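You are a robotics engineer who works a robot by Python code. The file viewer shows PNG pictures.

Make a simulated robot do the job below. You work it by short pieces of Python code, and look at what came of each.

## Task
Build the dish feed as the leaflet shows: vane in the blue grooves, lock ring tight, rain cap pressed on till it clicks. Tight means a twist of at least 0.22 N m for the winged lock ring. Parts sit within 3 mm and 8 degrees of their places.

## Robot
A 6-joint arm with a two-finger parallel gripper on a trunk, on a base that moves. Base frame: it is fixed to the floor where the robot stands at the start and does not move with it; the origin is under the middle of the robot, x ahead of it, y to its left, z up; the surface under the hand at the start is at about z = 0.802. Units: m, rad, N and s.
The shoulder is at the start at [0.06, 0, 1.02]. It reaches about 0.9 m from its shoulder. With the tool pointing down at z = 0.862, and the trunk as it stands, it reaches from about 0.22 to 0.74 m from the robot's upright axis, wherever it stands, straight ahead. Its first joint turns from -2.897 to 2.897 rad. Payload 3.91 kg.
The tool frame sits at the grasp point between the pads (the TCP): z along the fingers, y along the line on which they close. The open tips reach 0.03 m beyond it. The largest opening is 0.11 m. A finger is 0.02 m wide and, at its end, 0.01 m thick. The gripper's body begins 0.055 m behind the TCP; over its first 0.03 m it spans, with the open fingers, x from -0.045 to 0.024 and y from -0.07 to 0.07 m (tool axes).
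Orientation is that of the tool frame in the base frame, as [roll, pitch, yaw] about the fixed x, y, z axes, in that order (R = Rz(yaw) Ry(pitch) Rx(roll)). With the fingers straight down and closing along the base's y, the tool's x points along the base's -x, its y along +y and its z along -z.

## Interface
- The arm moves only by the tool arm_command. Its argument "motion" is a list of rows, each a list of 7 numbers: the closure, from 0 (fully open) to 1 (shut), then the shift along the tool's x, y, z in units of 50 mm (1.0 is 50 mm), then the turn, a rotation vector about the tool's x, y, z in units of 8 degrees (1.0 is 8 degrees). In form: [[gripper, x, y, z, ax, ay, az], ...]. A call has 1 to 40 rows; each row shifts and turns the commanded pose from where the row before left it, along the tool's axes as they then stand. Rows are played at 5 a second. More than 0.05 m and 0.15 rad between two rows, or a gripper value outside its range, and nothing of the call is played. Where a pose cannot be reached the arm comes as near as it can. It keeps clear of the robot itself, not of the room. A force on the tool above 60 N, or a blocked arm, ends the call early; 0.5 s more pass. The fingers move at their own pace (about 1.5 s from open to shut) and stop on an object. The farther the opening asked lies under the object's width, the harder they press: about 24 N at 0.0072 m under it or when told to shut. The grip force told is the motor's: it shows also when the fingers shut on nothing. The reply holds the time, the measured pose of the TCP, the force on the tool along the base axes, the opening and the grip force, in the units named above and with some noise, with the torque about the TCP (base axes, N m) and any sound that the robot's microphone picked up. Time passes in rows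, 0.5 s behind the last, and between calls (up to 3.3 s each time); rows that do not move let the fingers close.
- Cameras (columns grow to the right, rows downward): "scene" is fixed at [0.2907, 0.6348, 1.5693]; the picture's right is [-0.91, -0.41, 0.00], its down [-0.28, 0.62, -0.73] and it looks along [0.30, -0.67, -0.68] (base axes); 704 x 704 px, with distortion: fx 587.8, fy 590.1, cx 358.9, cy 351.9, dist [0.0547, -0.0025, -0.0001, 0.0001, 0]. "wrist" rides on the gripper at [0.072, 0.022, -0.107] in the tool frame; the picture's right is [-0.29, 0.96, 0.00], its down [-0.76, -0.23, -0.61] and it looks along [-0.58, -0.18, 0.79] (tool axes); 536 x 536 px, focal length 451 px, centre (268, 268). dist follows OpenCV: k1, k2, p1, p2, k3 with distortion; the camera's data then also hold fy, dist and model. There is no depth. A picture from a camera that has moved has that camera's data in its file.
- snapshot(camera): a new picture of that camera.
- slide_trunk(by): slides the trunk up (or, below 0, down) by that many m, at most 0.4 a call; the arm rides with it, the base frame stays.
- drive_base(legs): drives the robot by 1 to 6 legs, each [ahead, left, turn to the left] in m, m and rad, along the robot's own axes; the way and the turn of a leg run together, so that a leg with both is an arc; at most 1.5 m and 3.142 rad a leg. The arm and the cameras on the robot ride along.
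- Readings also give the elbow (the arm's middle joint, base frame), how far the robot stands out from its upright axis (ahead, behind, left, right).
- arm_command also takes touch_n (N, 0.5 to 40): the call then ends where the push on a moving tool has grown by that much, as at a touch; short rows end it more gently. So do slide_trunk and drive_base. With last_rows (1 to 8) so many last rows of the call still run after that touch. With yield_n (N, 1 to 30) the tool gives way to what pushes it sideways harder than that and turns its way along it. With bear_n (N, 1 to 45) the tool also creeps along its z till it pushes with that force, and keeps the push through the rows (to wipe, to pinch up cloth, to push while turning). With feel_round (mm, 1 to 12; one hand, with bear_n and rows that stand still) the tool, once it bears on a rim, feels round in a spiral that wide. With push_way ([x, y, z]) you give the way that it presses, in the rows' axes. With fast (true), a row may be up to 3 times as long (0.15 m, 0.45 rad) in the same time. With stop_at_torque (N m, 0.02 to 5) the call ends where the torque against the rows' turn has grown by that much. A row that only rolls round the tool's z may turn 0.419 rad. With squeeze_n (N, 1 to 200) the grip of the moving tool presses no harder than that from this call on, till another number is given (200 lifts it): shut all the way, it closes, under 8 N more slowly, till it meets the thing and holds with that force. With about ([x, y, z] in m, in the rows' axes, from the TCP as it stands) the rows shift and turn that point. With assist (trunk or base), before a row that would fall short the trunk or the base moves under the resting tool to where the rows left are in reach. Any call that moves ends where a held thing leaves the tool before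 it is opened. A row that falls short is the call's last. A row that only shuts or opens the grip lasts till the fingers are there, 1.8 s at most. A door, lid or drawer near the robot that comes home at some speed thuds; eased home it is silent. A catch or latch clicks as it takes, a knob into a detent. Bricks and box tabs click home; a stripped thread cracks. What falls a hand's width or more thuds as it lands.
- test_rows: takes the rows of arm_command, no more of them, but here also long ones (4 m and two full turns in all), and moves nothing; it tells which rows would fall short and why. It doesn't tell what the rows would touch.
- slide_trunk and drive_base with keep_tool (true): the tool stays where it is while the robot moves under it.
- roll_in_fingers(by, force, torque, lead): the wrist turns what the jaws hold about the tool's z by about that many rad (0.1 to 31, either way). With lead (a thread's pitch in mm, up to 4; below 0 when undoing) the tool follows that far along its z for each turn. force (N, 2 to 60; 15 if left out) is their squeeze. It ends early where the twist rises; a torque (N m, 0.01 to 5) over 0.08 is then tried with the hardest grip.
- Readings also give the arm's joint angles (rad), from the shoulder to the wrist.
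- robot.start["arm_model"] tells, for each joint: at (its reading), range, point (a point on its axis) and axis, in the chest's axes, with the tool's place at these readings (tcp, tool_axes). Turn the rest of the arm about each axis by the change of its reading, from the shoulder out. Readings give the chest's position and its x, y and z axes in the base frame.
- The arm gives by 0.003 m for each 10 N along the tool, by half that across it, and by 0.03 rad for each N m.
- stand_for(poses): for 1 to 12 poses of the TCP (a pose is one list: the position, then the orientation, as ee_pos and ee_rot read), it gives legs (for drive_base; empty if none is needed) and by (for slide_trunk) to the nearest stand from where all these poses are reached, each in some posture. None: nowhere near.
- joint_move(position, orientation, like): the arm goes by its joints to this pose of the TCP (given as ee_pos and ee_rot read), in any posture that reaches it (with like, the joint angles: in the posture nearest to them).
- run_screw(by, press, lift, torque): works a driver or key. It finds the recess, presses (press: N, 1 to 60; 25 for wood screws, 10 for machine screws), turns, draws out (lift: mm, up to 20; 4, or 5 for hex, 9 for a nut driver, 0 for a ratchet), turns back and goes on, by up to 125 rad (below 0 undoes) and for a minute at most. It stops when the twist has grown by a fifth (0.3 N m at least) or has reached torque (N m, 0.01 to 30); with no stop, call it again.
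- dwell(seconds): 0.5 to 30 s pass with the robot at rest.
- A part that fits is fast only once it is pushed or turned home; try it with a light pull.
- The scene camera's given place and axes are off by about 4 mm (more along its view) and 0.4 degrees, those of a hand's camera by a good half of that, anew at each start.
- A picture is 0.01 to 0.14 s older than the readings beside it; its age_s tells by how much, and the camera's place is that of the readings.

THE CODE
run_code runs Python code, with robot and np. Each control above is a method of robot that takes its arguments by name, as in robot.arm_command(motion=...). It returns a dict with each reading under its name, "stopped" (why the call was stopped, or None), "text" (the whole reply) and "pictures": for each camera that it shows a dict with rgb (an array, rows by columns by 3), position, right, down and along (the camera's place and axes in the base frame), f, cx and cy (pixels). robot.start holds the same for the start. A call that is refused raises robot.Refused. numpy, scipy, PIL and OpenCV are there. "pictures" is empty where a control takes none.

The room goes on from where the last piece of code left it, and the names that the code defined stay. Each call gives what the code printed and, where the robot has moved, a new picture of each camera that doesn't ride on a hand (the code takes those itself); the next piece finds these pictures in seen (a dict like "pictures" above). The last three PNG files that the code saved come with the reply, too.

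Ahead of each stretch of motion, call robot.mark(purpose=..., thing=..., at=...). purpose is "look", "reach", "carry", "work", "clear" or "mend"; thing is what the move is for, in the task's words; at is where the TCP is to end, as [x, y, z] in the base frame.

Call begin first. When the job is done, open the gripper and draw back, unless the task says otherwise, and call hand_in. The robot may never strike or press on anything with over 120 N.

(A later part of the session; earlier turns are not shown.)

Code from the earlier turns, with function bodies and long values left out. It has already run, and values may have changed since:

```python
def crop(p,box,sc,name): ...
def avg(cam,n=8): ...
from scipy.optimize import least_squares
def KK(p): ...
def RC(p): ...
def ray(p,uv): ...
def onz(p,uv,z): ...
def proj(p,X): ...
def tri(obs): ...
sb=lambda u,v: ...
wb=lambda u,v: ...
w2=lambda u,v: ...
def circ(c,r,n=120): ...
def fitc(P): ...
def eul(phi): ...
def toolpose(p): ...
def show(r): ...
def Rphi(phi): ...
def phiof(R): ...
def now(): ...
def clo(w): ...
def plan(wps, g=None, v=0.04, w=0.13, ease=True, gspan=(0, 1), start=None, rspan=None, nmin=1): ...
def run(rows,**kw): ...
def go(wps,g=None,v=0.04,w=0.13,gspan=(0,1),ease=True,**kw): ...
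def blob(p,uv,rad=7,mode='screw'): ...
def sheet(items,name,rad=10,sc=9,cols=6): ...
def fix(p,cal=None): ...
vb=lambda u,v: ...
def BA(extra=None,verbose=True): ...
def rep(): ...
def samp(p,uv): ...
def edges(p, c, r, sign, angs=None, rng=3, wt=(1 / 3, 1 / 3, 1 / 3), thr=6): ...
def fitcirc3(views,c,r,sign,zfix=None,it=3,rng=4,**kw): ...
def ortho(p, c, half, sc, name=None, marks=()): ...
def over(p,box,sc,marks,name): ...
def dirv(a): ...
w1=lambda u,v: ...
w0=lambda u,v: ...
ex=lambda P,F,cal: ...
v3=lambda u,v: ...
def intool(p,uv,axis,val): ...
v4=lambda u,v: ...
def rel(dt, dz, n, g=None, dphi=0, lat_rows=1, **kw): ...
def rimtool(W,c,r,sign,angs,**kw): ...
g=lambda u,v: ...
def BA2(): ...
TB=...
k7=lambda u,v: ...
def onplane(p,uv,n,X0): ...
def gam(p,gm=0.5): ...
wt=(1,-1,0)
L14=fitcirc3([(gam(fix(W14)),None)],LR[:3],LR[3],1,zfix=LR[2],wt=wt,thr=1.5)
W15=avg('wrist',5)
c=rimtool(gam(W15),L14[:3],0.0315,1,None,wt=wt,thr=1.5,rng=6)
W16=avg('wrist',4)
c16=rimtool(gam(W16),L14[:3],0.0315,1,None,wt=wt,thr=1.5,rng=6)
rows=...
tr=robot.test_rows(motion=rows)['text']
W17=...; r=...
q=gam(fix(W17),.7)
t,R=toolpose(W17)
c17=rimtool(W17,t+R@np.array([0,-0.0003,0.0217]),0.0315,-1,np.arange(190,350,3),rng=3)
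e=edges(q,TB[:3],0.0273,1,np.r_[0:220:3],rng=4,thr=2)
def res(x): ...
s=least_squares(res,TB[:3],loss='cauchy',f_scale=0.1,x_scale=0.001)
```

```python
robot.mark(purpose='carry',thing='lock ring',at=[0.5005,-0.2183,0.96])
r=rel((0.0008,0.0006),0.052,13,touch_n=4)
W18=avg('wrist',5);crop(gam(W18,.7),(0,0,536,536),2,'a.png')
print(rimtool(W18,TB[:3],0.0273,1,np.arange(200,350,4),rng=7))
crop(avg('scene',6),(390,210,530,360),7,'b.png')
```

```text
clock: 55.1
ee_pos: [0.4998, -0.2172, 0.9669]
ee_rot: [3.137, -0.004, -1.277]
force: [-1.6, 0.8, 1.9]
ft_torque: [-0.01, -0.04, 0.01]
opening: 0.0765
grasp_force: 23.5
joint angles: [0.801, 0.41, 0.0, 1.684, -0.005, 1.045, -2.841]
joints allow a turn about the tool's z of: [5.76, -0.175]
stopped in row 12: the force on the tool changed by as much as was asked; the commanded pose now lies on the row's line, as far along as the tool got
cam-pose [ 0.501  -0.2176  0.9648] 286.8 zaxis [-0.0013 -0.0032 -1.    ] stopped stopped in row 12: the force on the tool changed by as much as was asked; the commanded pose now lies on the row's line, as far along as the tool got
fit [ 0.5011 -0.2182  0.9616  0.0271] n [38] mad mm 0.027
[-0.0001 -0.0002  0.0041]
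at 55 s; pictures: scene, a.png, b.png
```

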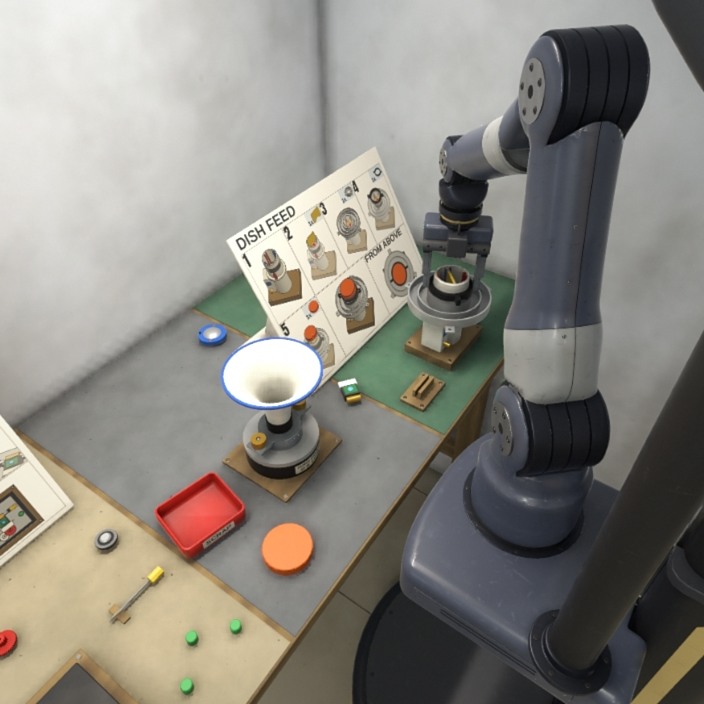

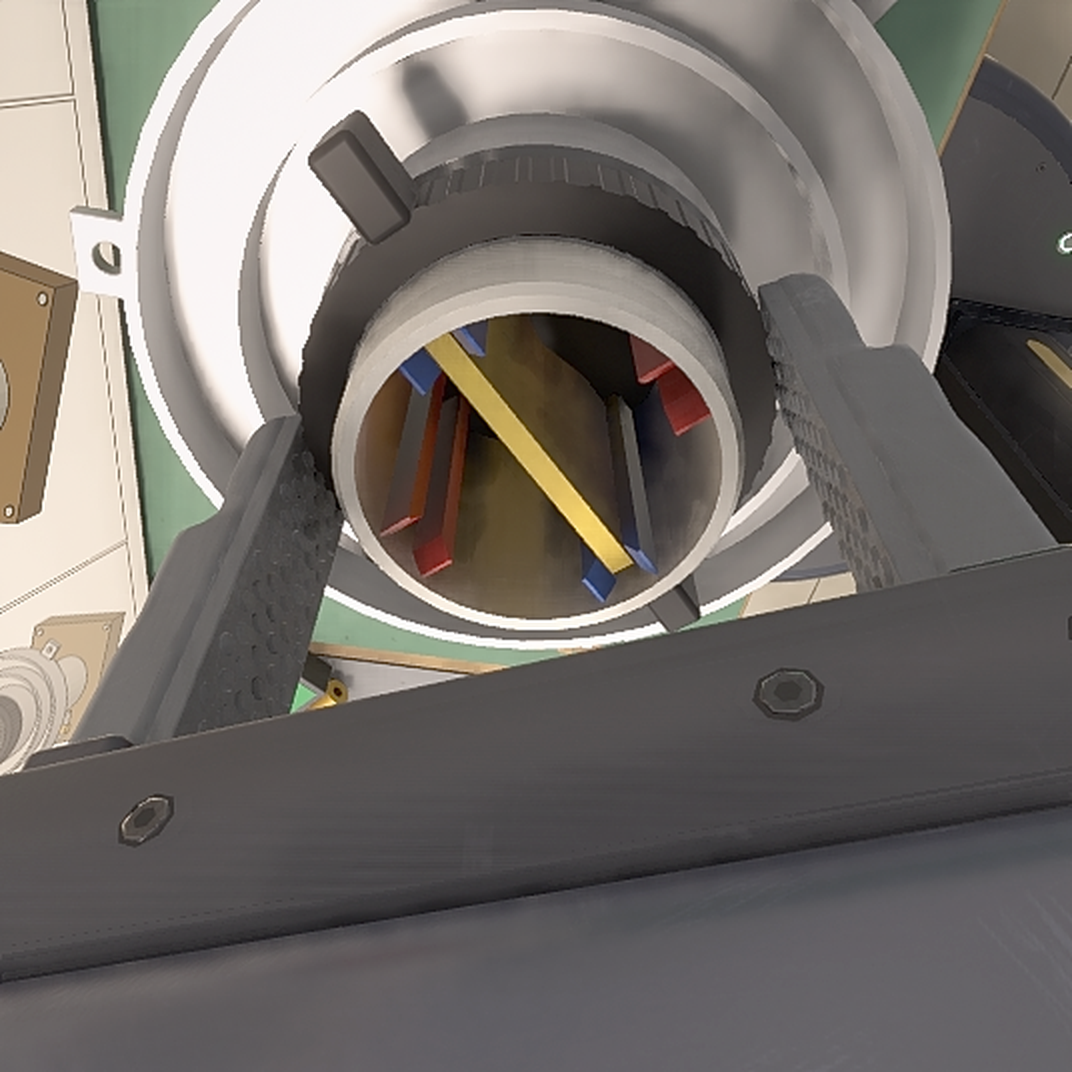

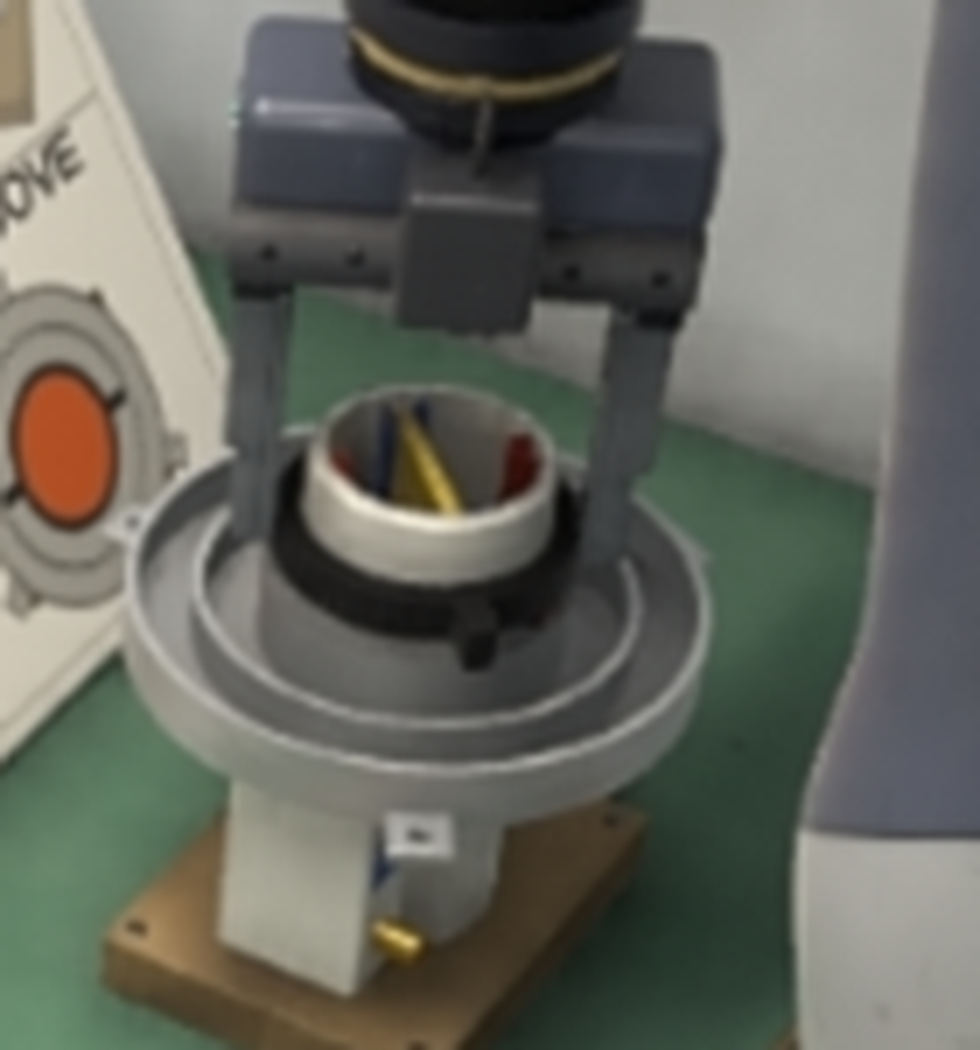

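```python
def rimnow(rng=7):
    W=avg('wrist',3);ph=phiof(toolpose(W)[1])
    return W,rimtool(W,TB[:3],0.0273,1,ph+np.arange(-110,76,4),rng=rng)
def turn(steps,**kw): return run([[1,0,0,0,0,0,float(a/np.radians(8))] for a in steps],**kw)
robot.mark(purpose='work',thing='lock ring',at=[0.5005,-0.218,0.962])
r=turn([0.1]+[0.2]*14+[0.1],bear_n=5,stop_at_torque=0.25)
W19,c=rimnow();print(c);crop(gam(W19,.7),(0,0,536,536),2,'a.png')
```

```text
clock: 58.7
ee_pos: [0.4999, -0.2177, 0.9656]
ee_rot: [3.141, -0.002, 2.011]
force: [-1.6, 0.8, 5.8]
ft_torque: [0.18, -0.13, 0.07]
opening: 0.0765
grasp_force: 23.9
joint angles: [0.803, 0.414, 0.0, 1.684, 0.002, 1.047, 0.15]
joints allow a turn about the tool's z of: [2.793, -3.142]
cam-pose [ 0.502  -0.2183  0.9638] 115.15 zaxis [-0.0026  0.003  -1.    ] stopped None
fit [ 0.5017 -0.2179  0.9616  0.0271] n [47] mad mm 0.027
[-0.0001 -0.0003  0.0029]
at 59 s; pictures: scene, a.png
```

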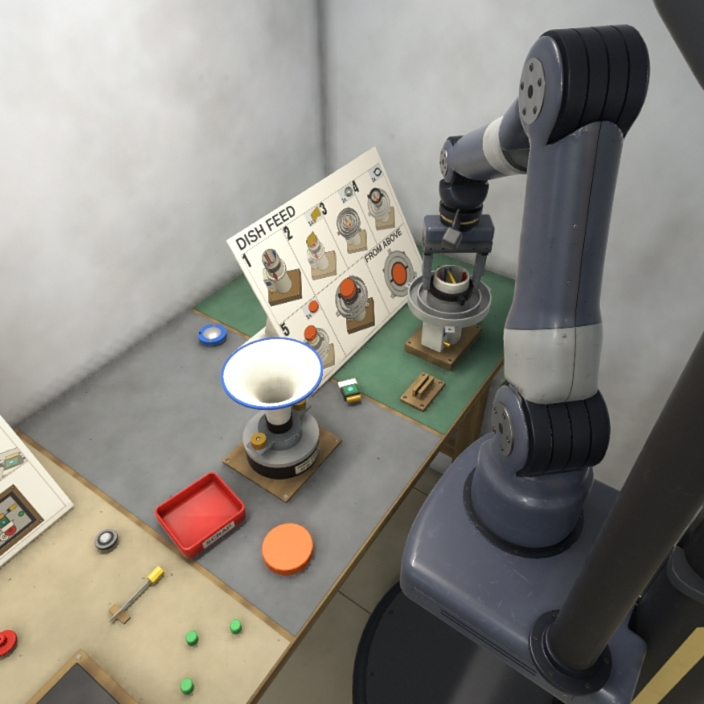

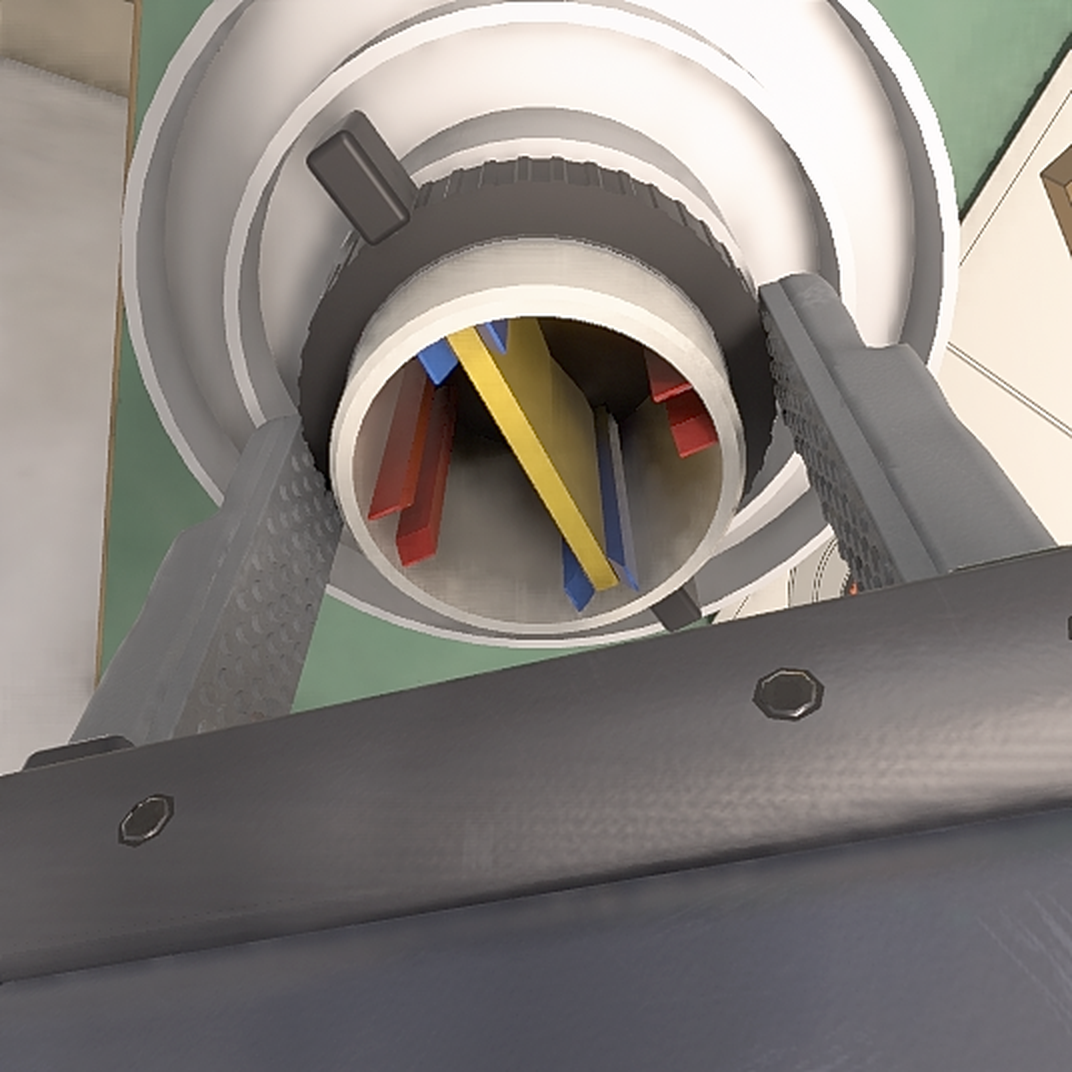

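```python
r=turn([0.1]+[0.2]*13+[0.05],bear_n=4,stop_at_torque=0.2)
W20,c=rimnow();print(c)
t,R=toolpose(W20);C=t+R@c
over(gam(fix(W20),.7),(130,30,410,200),4,[circ(C-[0,0,0.036],0.04),circ(t+R@np.array([0,-0.0003,0.0315]),0.039)],'a.png')
crop(avg('scene',6),(390,210,530,360),7,'b.png')
```

```text
clock: 62.1
ee_pos: [0.5012, -0.2181, 0.9643]
ee_rot: [3.14, -0.001, -0.737]
force: [-0.6, 0.6, 3.1]
ft_torque: [-0.01, 0.0, 0.06]
opening: 0.0764
grasp_force: 24.3
joint angles: [0.801, 0.415, 0.0, 1.684, -0.002, 1.044, 2.899]
joints allow a turn about the tool's z of: [0.0, -5.76]
cam-pose [ 0.501  -0.2184  0.9626] 317.82 zaxis [-0.0002  0.0004 -1.    ] stopped None
fit [ 0.5014 -0.2187  0.9616  0.027 ] n [47] mad mm 0.028
[-0.0001 -0.0002  0.0021]
at 62 s; pictures: scene, a.png, b.png
```

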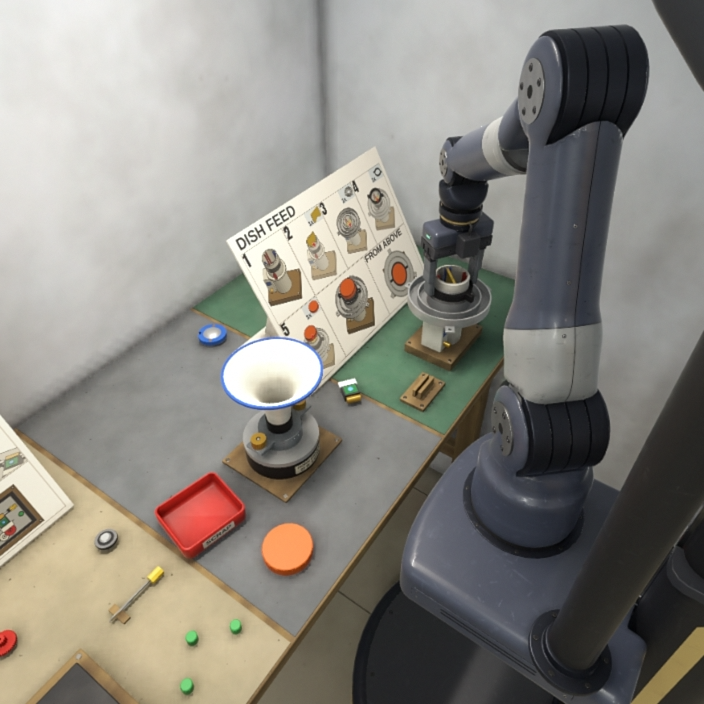

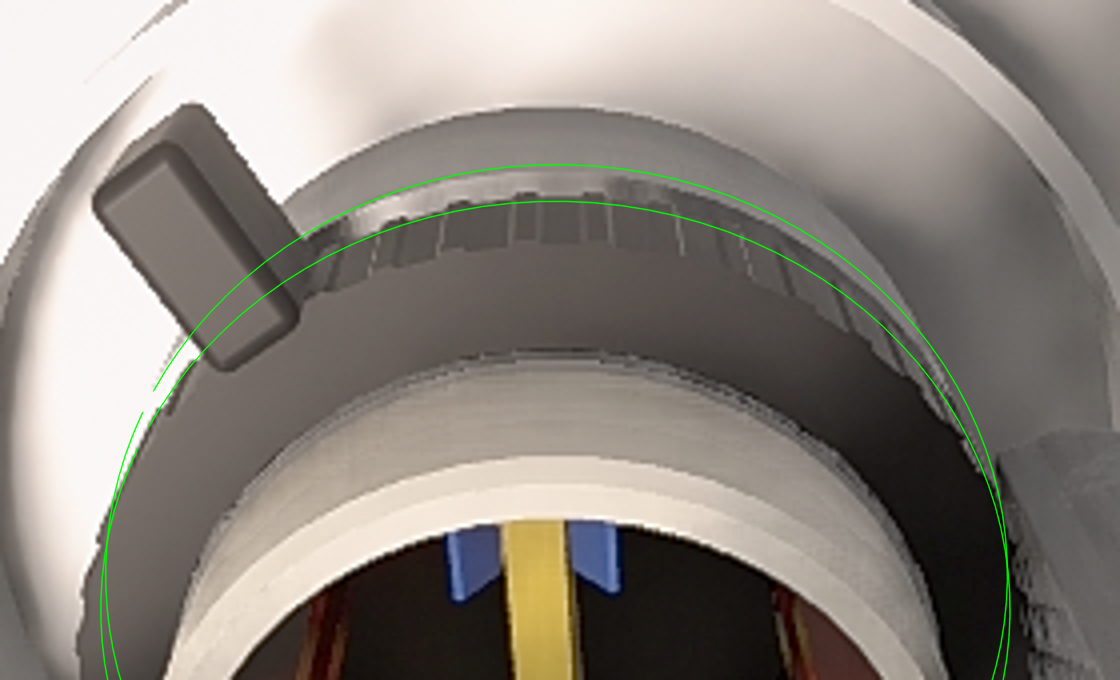

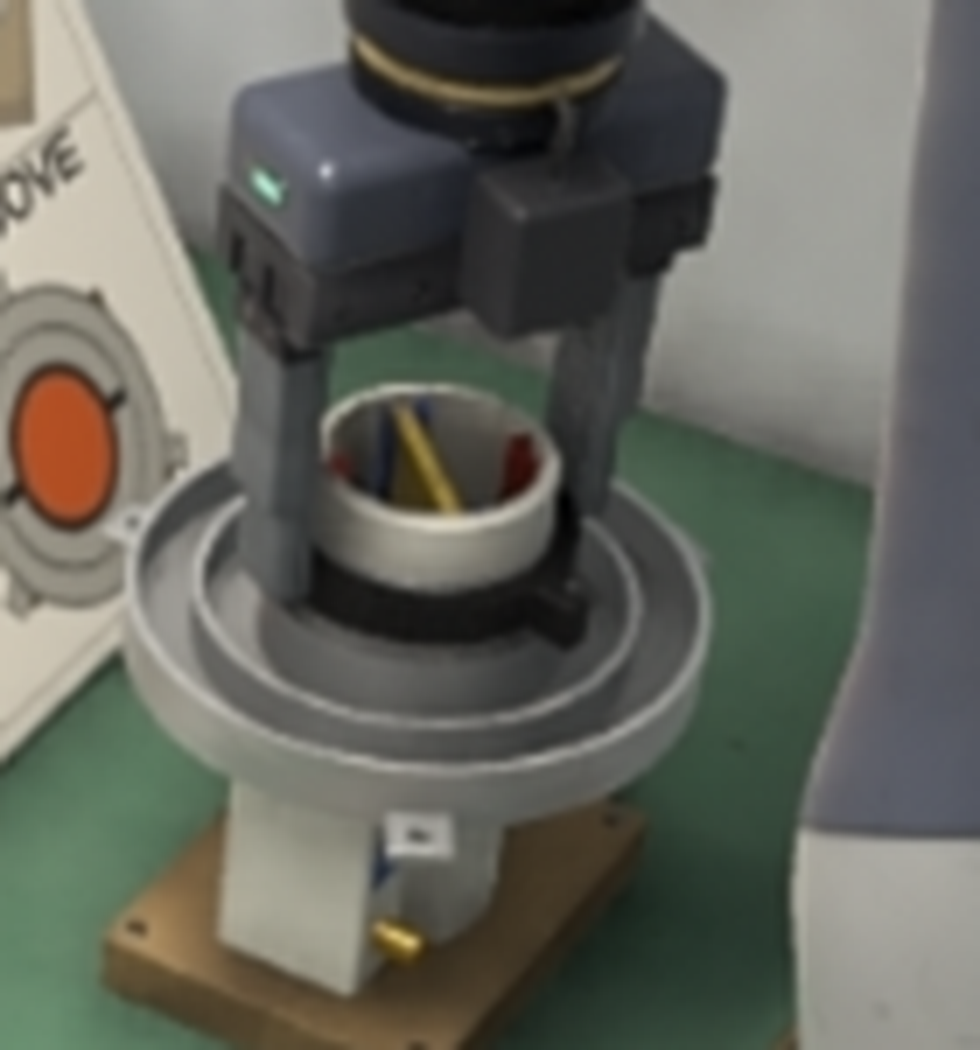

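```python
def rewind(total,extra_up=0.001):
    g_=clo(0.09);u=np.radians(8)
    mid=total-0.1-0.145-0.14-0.04;n=int(np.ceil(mid/0.41))
    rows=[[g_,0,0,0,0,0,0],[g_,0,0,-0.008/0.05,0,0,-0.1/u],[g_,0,0,-0.009/0.05,0,0,-0.145/u]]+[[g_,0,0,0,0,0,-mid/n/u]]*n
    rows+=[[g_,0,0,0.004/0.05,0,0,-0.14/u],[g_,0,0,0.008/0.05,0,0,-0.04/u],[g_,0,0,(0.005-extra_up)/0.05,0,0,0]]
    return run([[float(x) for x in a] for a in rows])
robot.mark(purpose='reach',thing='lock ring',at=[0.5008,-0.2183,0.963])
r=rewind(5.75)
W21,c=rimnow();print(c);crop(gam(W21,.7),(0,0,536,536),2,'a.png')
```

```text
clock: 66.5
ee_pos: [0.5008, -0.2179, 0.9631]
ee_rot: [3.138, 0.002, -1.271]
force: [0.3, 0.6, -0.1]
ft_torque: [0.01, 0.01, 0.02]
opening: 0.0906
grasp_force: 0.1
joint angles: [0.799, 0.419, 0.0, 1.684, -0.003, 1.04, -2.845]
joints allow a turn about the tool's z of: [5.76, -0.175]
cam-pose [ 0.5012 -0.2198  0.9618] 287.08 zaxis [-0.0025 -0.0007 -1.    ] stopped None
fit [ 0.5002 -0.2196  0.9616  0.0273] n [47] mad mm 0.029
[-0.0006  0.0008  0.0004]
at 67 s; pictures: scene, a.png
```

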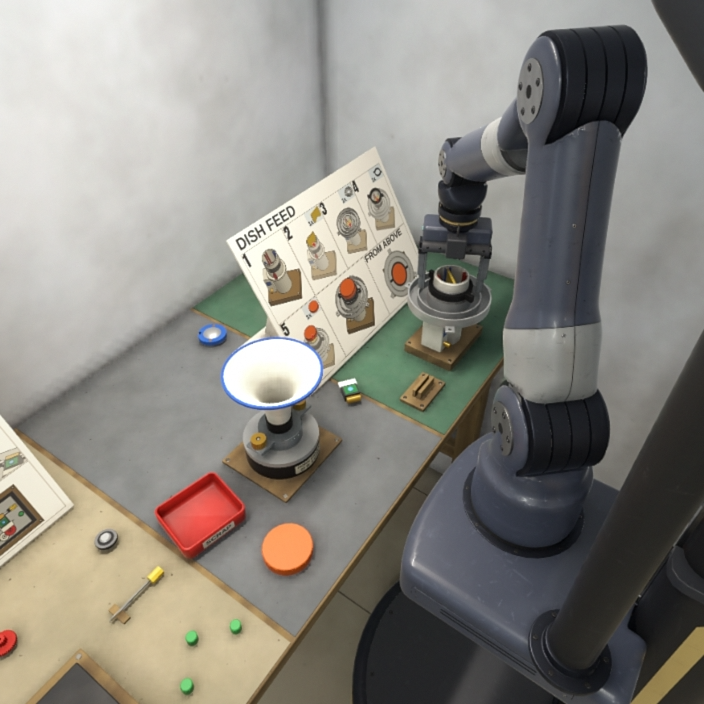

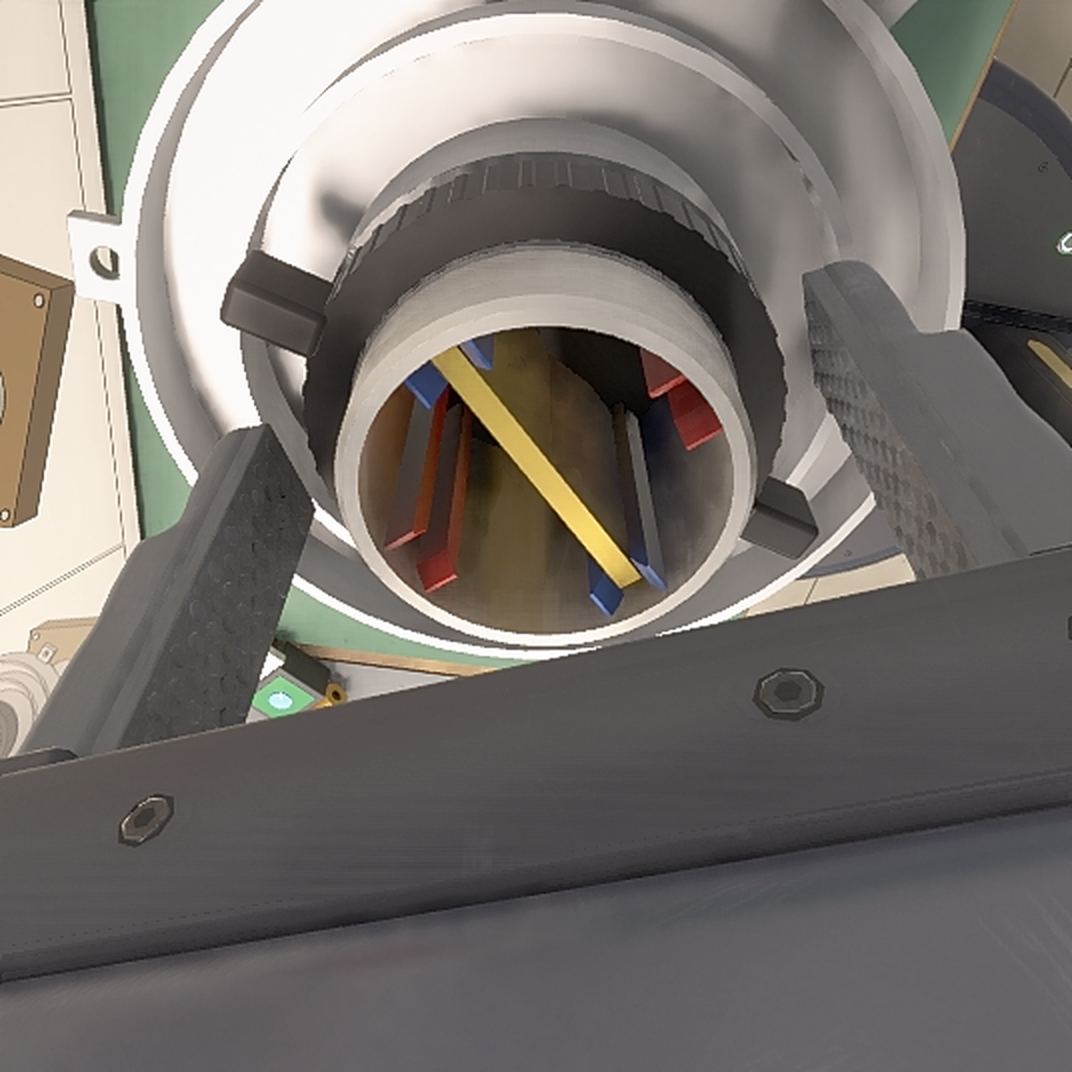

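```python
r=run([[clo(0.085),-0.0005/0.05,0.0009/0.05,-0.002/0.05,0,0,0],[1,0,0,0,0,0,0],[1,0,0,0,0,0,0]])
W21b,c=rimnow();print(c)
robot.mark(purpose='work',thing='lock ring',at=[0.5005,-0.218,0.961])
r=turn([0.08]+[0.16]*35+[0.07],bear_n=4,stop_at_torque=0.27)
W22,c=rimnow();print(c);crop(gam(W22,.7),(0,0,536,536),2,'a.png')
crop(avg('scene',6),(390,210,530,360),7,'b.png')
```

```text
clock: 67.4
ee_pos: [0.4999, -0.2192, 0.9643]
ee_rot: [3.139, 0.002, -1.271]
force: [2.8, -0.9, 0.4]
mean force: [2.86, -0.89, 0.29]
ft_torque: [-0.01, -0.02, -0.02]
opening: 0.0759
grasp_force: 23.5
joint angles: [0.803, 0.414, 0.0, 1.686, -0.002, 1.044, -2.848]
joints allow a turn about the tool's z of: [5.76, -0.175]
cam-pose [ 0.4993 -0.2178  0.9628] 287.04 zaxis [-0.0019  0.0002 -1.    ] stopped None
fit [ 0.4996 -0.2184  0.9616  0.0271] n [47] mad mm 0.024
[ 0.0002 -0.0003  0.0019]
clock: 75.2
ee_pos: [0.5012, -0.2184, 0.963]
ee_rot: [3.138, -0.003, -0.738]
force: [2.7, 0.5, 3.2]
ft_torque: [0.04, 0.02, 0.05]
opening: 0.0758
grasp_force: 23.8
joint angles: [0.803, 0.414, 0.0, 1.691, -0.002, 1.031, 2.901]
joints allow a turn about the tool's z of: [0.0, -5.76]
cam-pose [ 0.4997 -0.2185  0.9606] 317.67 zaxis [ 0.001 -0.005 -1.   ] stopped None
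fit [ 0.5005 -0.2191  0.9616  0.0271] n [47] mad mm 0.026
[ 0.0003 -0.0002 -0.    ]
at 75 s; pictures: scene, a.png, b.png
```

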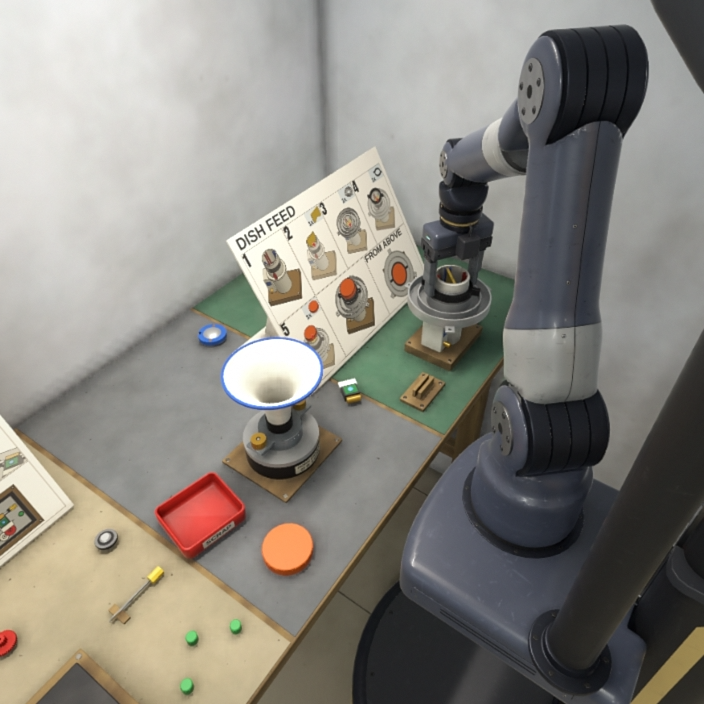

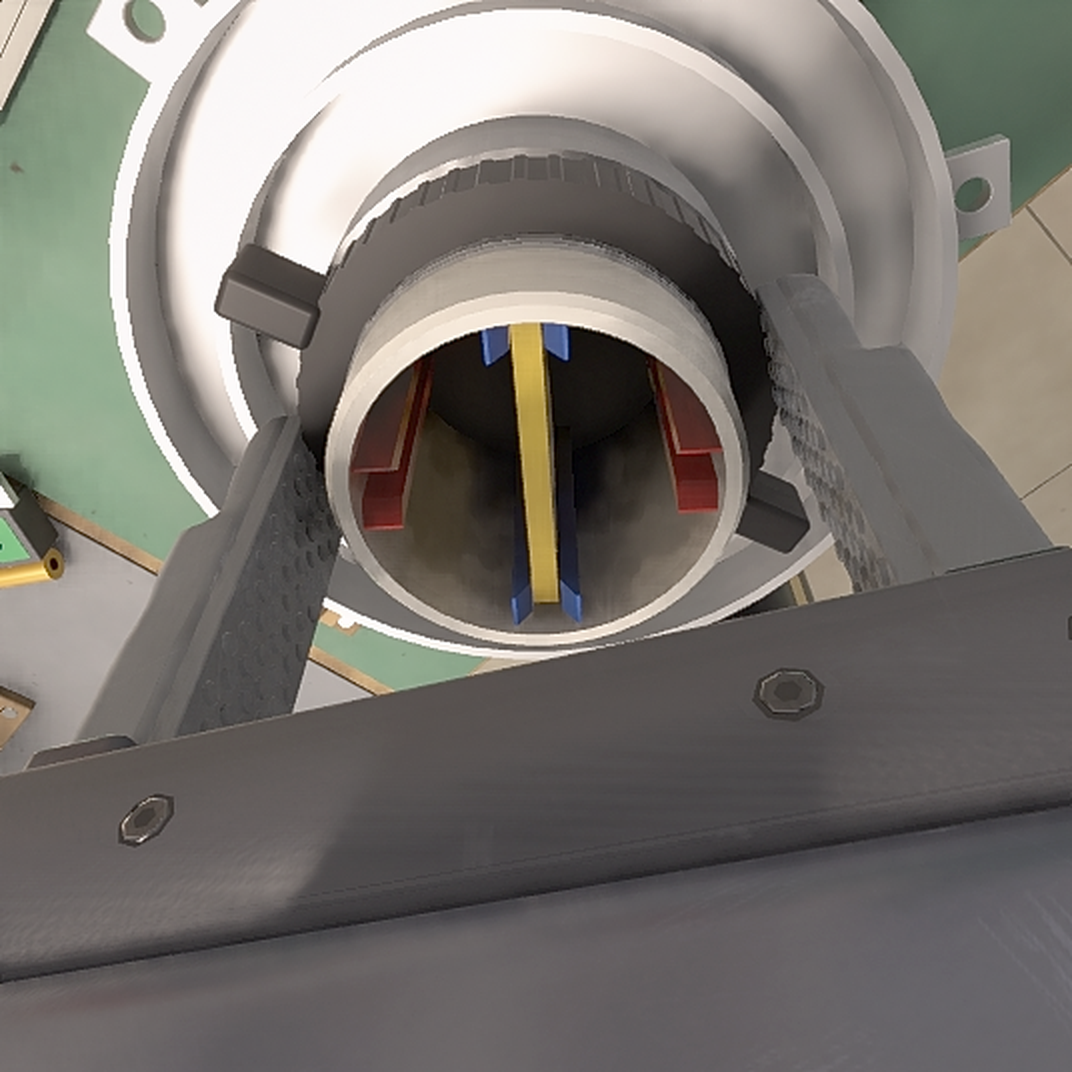

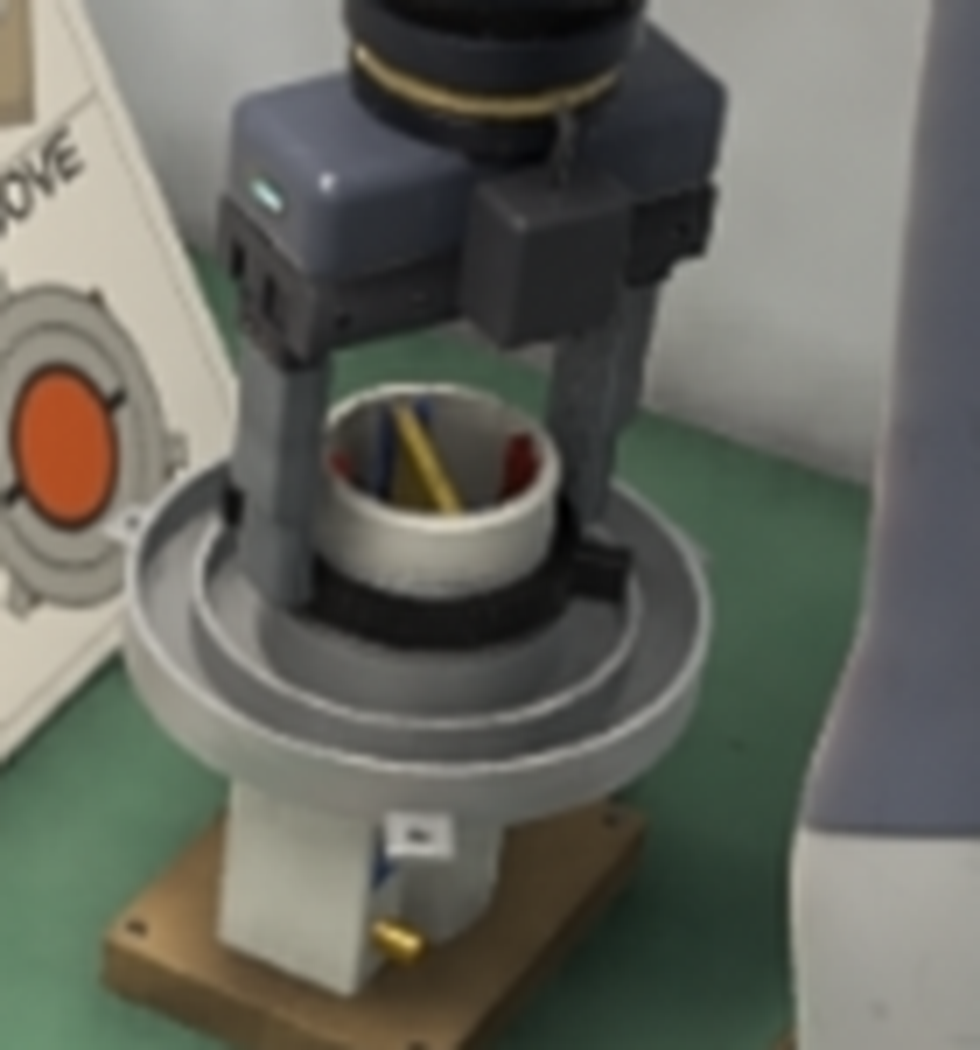

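```python
def zat(W,uv,r_,c):
    zs=np.arange(0,0.06,0.0001);d=[abs(np.linalg.norm(intool(W,uv,2,z)[:2]-c[:2])-r_) for z in zs];return zs[np.argmin(d)]
crop(gam(W22,.7),(230,50,310,130),10,'b.png')
print('hub top',zat(W22,(270,74),0.04,c),'ring bottom',zat(W22,(270,77.7),0.0395,c))
robot.mark(purpose='reach',thing='lock ring',at=[0.5008,-0.2183,0.961])
r=rewind(4.82,extra_up=0.0025)
W23,c=rimnow();print(c);crop(gam(W23,.7),(0,0,536,536),2,'a.png')
```

```text
hub top 0.0332 ring bottom 0.031100000000000003
clock: 79.3
ee_pos: [0.499, -0.2176, 0.9627]
ee_rot: [3.14, -0.001, -2.205]
force: [0.3, 0.0, -0.2]
ft_torque: [0.01, 0.02, 0.02]
opening: 0.0899
grasp_force: 0.1
joint angles: [0.805, 0.415, 0.0, 1.689, -0.002, 1.038, -1.918]
joints allow a turn about the tool's z of: [4.887, -1.047]
cam-pose [ 0.4992 -0.2178  0.9623] 233.7 zaxis [-0.0018 -0.0004 -1.    ] stopped None
fit [ 0.5005 -0.2183  0.9616  0.0273] n [46] mad mm 0.031
[-0.0003 -0.0014  0.0006]
at 79 s; pictures: scene, b.png, a.png
```

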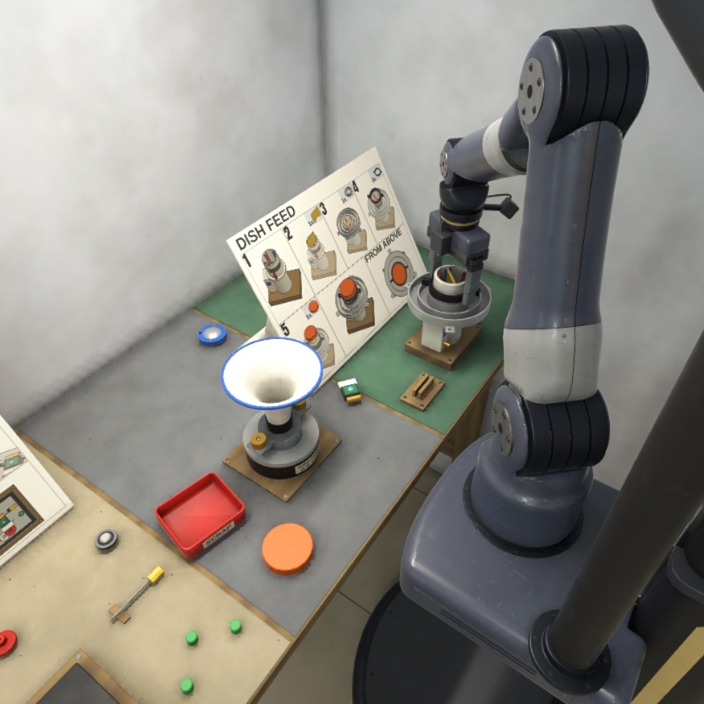

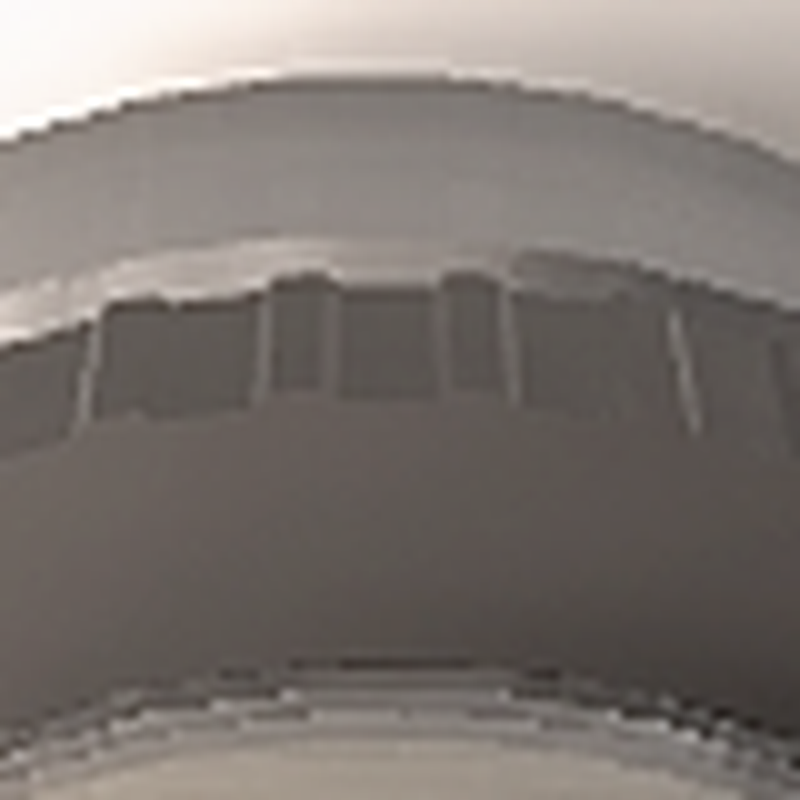

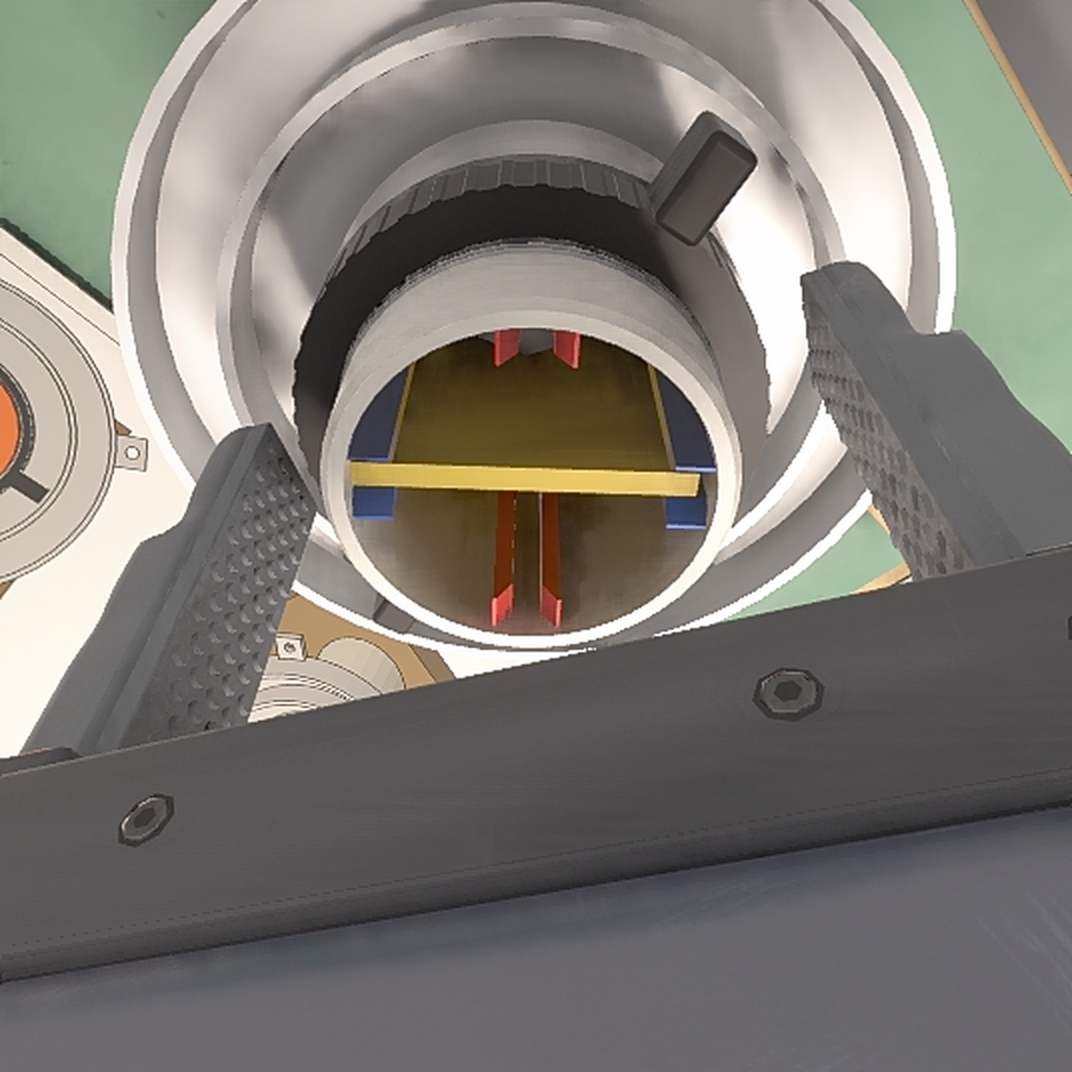

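```python
r=run([[clo(0.085),-0.0002/0.05,-0.0008/0.05,0,0,0,0],[1,0,0,0,0,0,0],[1,0,0,0,0,0,0]])
W23b,c=rimnow();print(c)
robot.mark(purpose='work',thing='lock ring',at=[0.5005,-0.218,0.960])
r=turn([0.07]+[0.142]*33+[0.06],bear_n=4,stop_at_torque=0.27)
W24,c=rimnow();print(c);crop(gam(W24,.7),(0,0,536,536),2,'a.png')
crop(avg('scene',6),(390,210,530,360),7,'b.png')
```

```text
clock: 80.8
ee_pos: [0.501, -0.2185, 0.9628]
ee_rot: [3.138, -0.001, -2.205]
force: [-1.6, 0.8, 0.9]
mean force: [-0.94, 0.56, 0.83]
ft_torque: [-0.03, -0.02, -0.01]
opening: 0.0762
grasp_force: 24.2
joint angles: [0.801, 0.417, 0.0, 1.684, -0.002, 1.042, -1.915]
joints allow a turn about the tool's z of: [4.887, -1.047]
cam-pose [ 0.5002 -0.2171  0.9621] 233.64 zaxis [-0.005  0.002 -1.   ] stopped None
fit [ 0.4997 -0.218   0.9616  0.0271] n [46] mad mm 0.028
[ 0.0005 -0.0002  0.0012]
clock: 88.2
ee_pos: [0.5005, -0.2179, 0.9626]
ee_rot: [-3.14, 0.0, -0.737]
force: [-0.9, 2.3, 4.2]
ft_torque: [-0.03, 0.03, 0.05]
opening: 0.0765
grasp_force: 23.8
joint angles: [0.803, 0.417, 0.0, 1.689, -0.002, 1.035, 2.901]
joints allow a turn about the tool's z of: [0.0, -5.76]
cam-pose [ 0.4996 -0.2183  0.9618] 317.66 zaxis [-0.0011  0.0021 -1.    ] stopped None
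fit [ 0.5    -0.2181  0.9616  0.0275] n [47] mad mm 0.028
[ 0.0006 -0.0003 -0.0005]
at 88 s; pictures: scene, a.png, b.png
```

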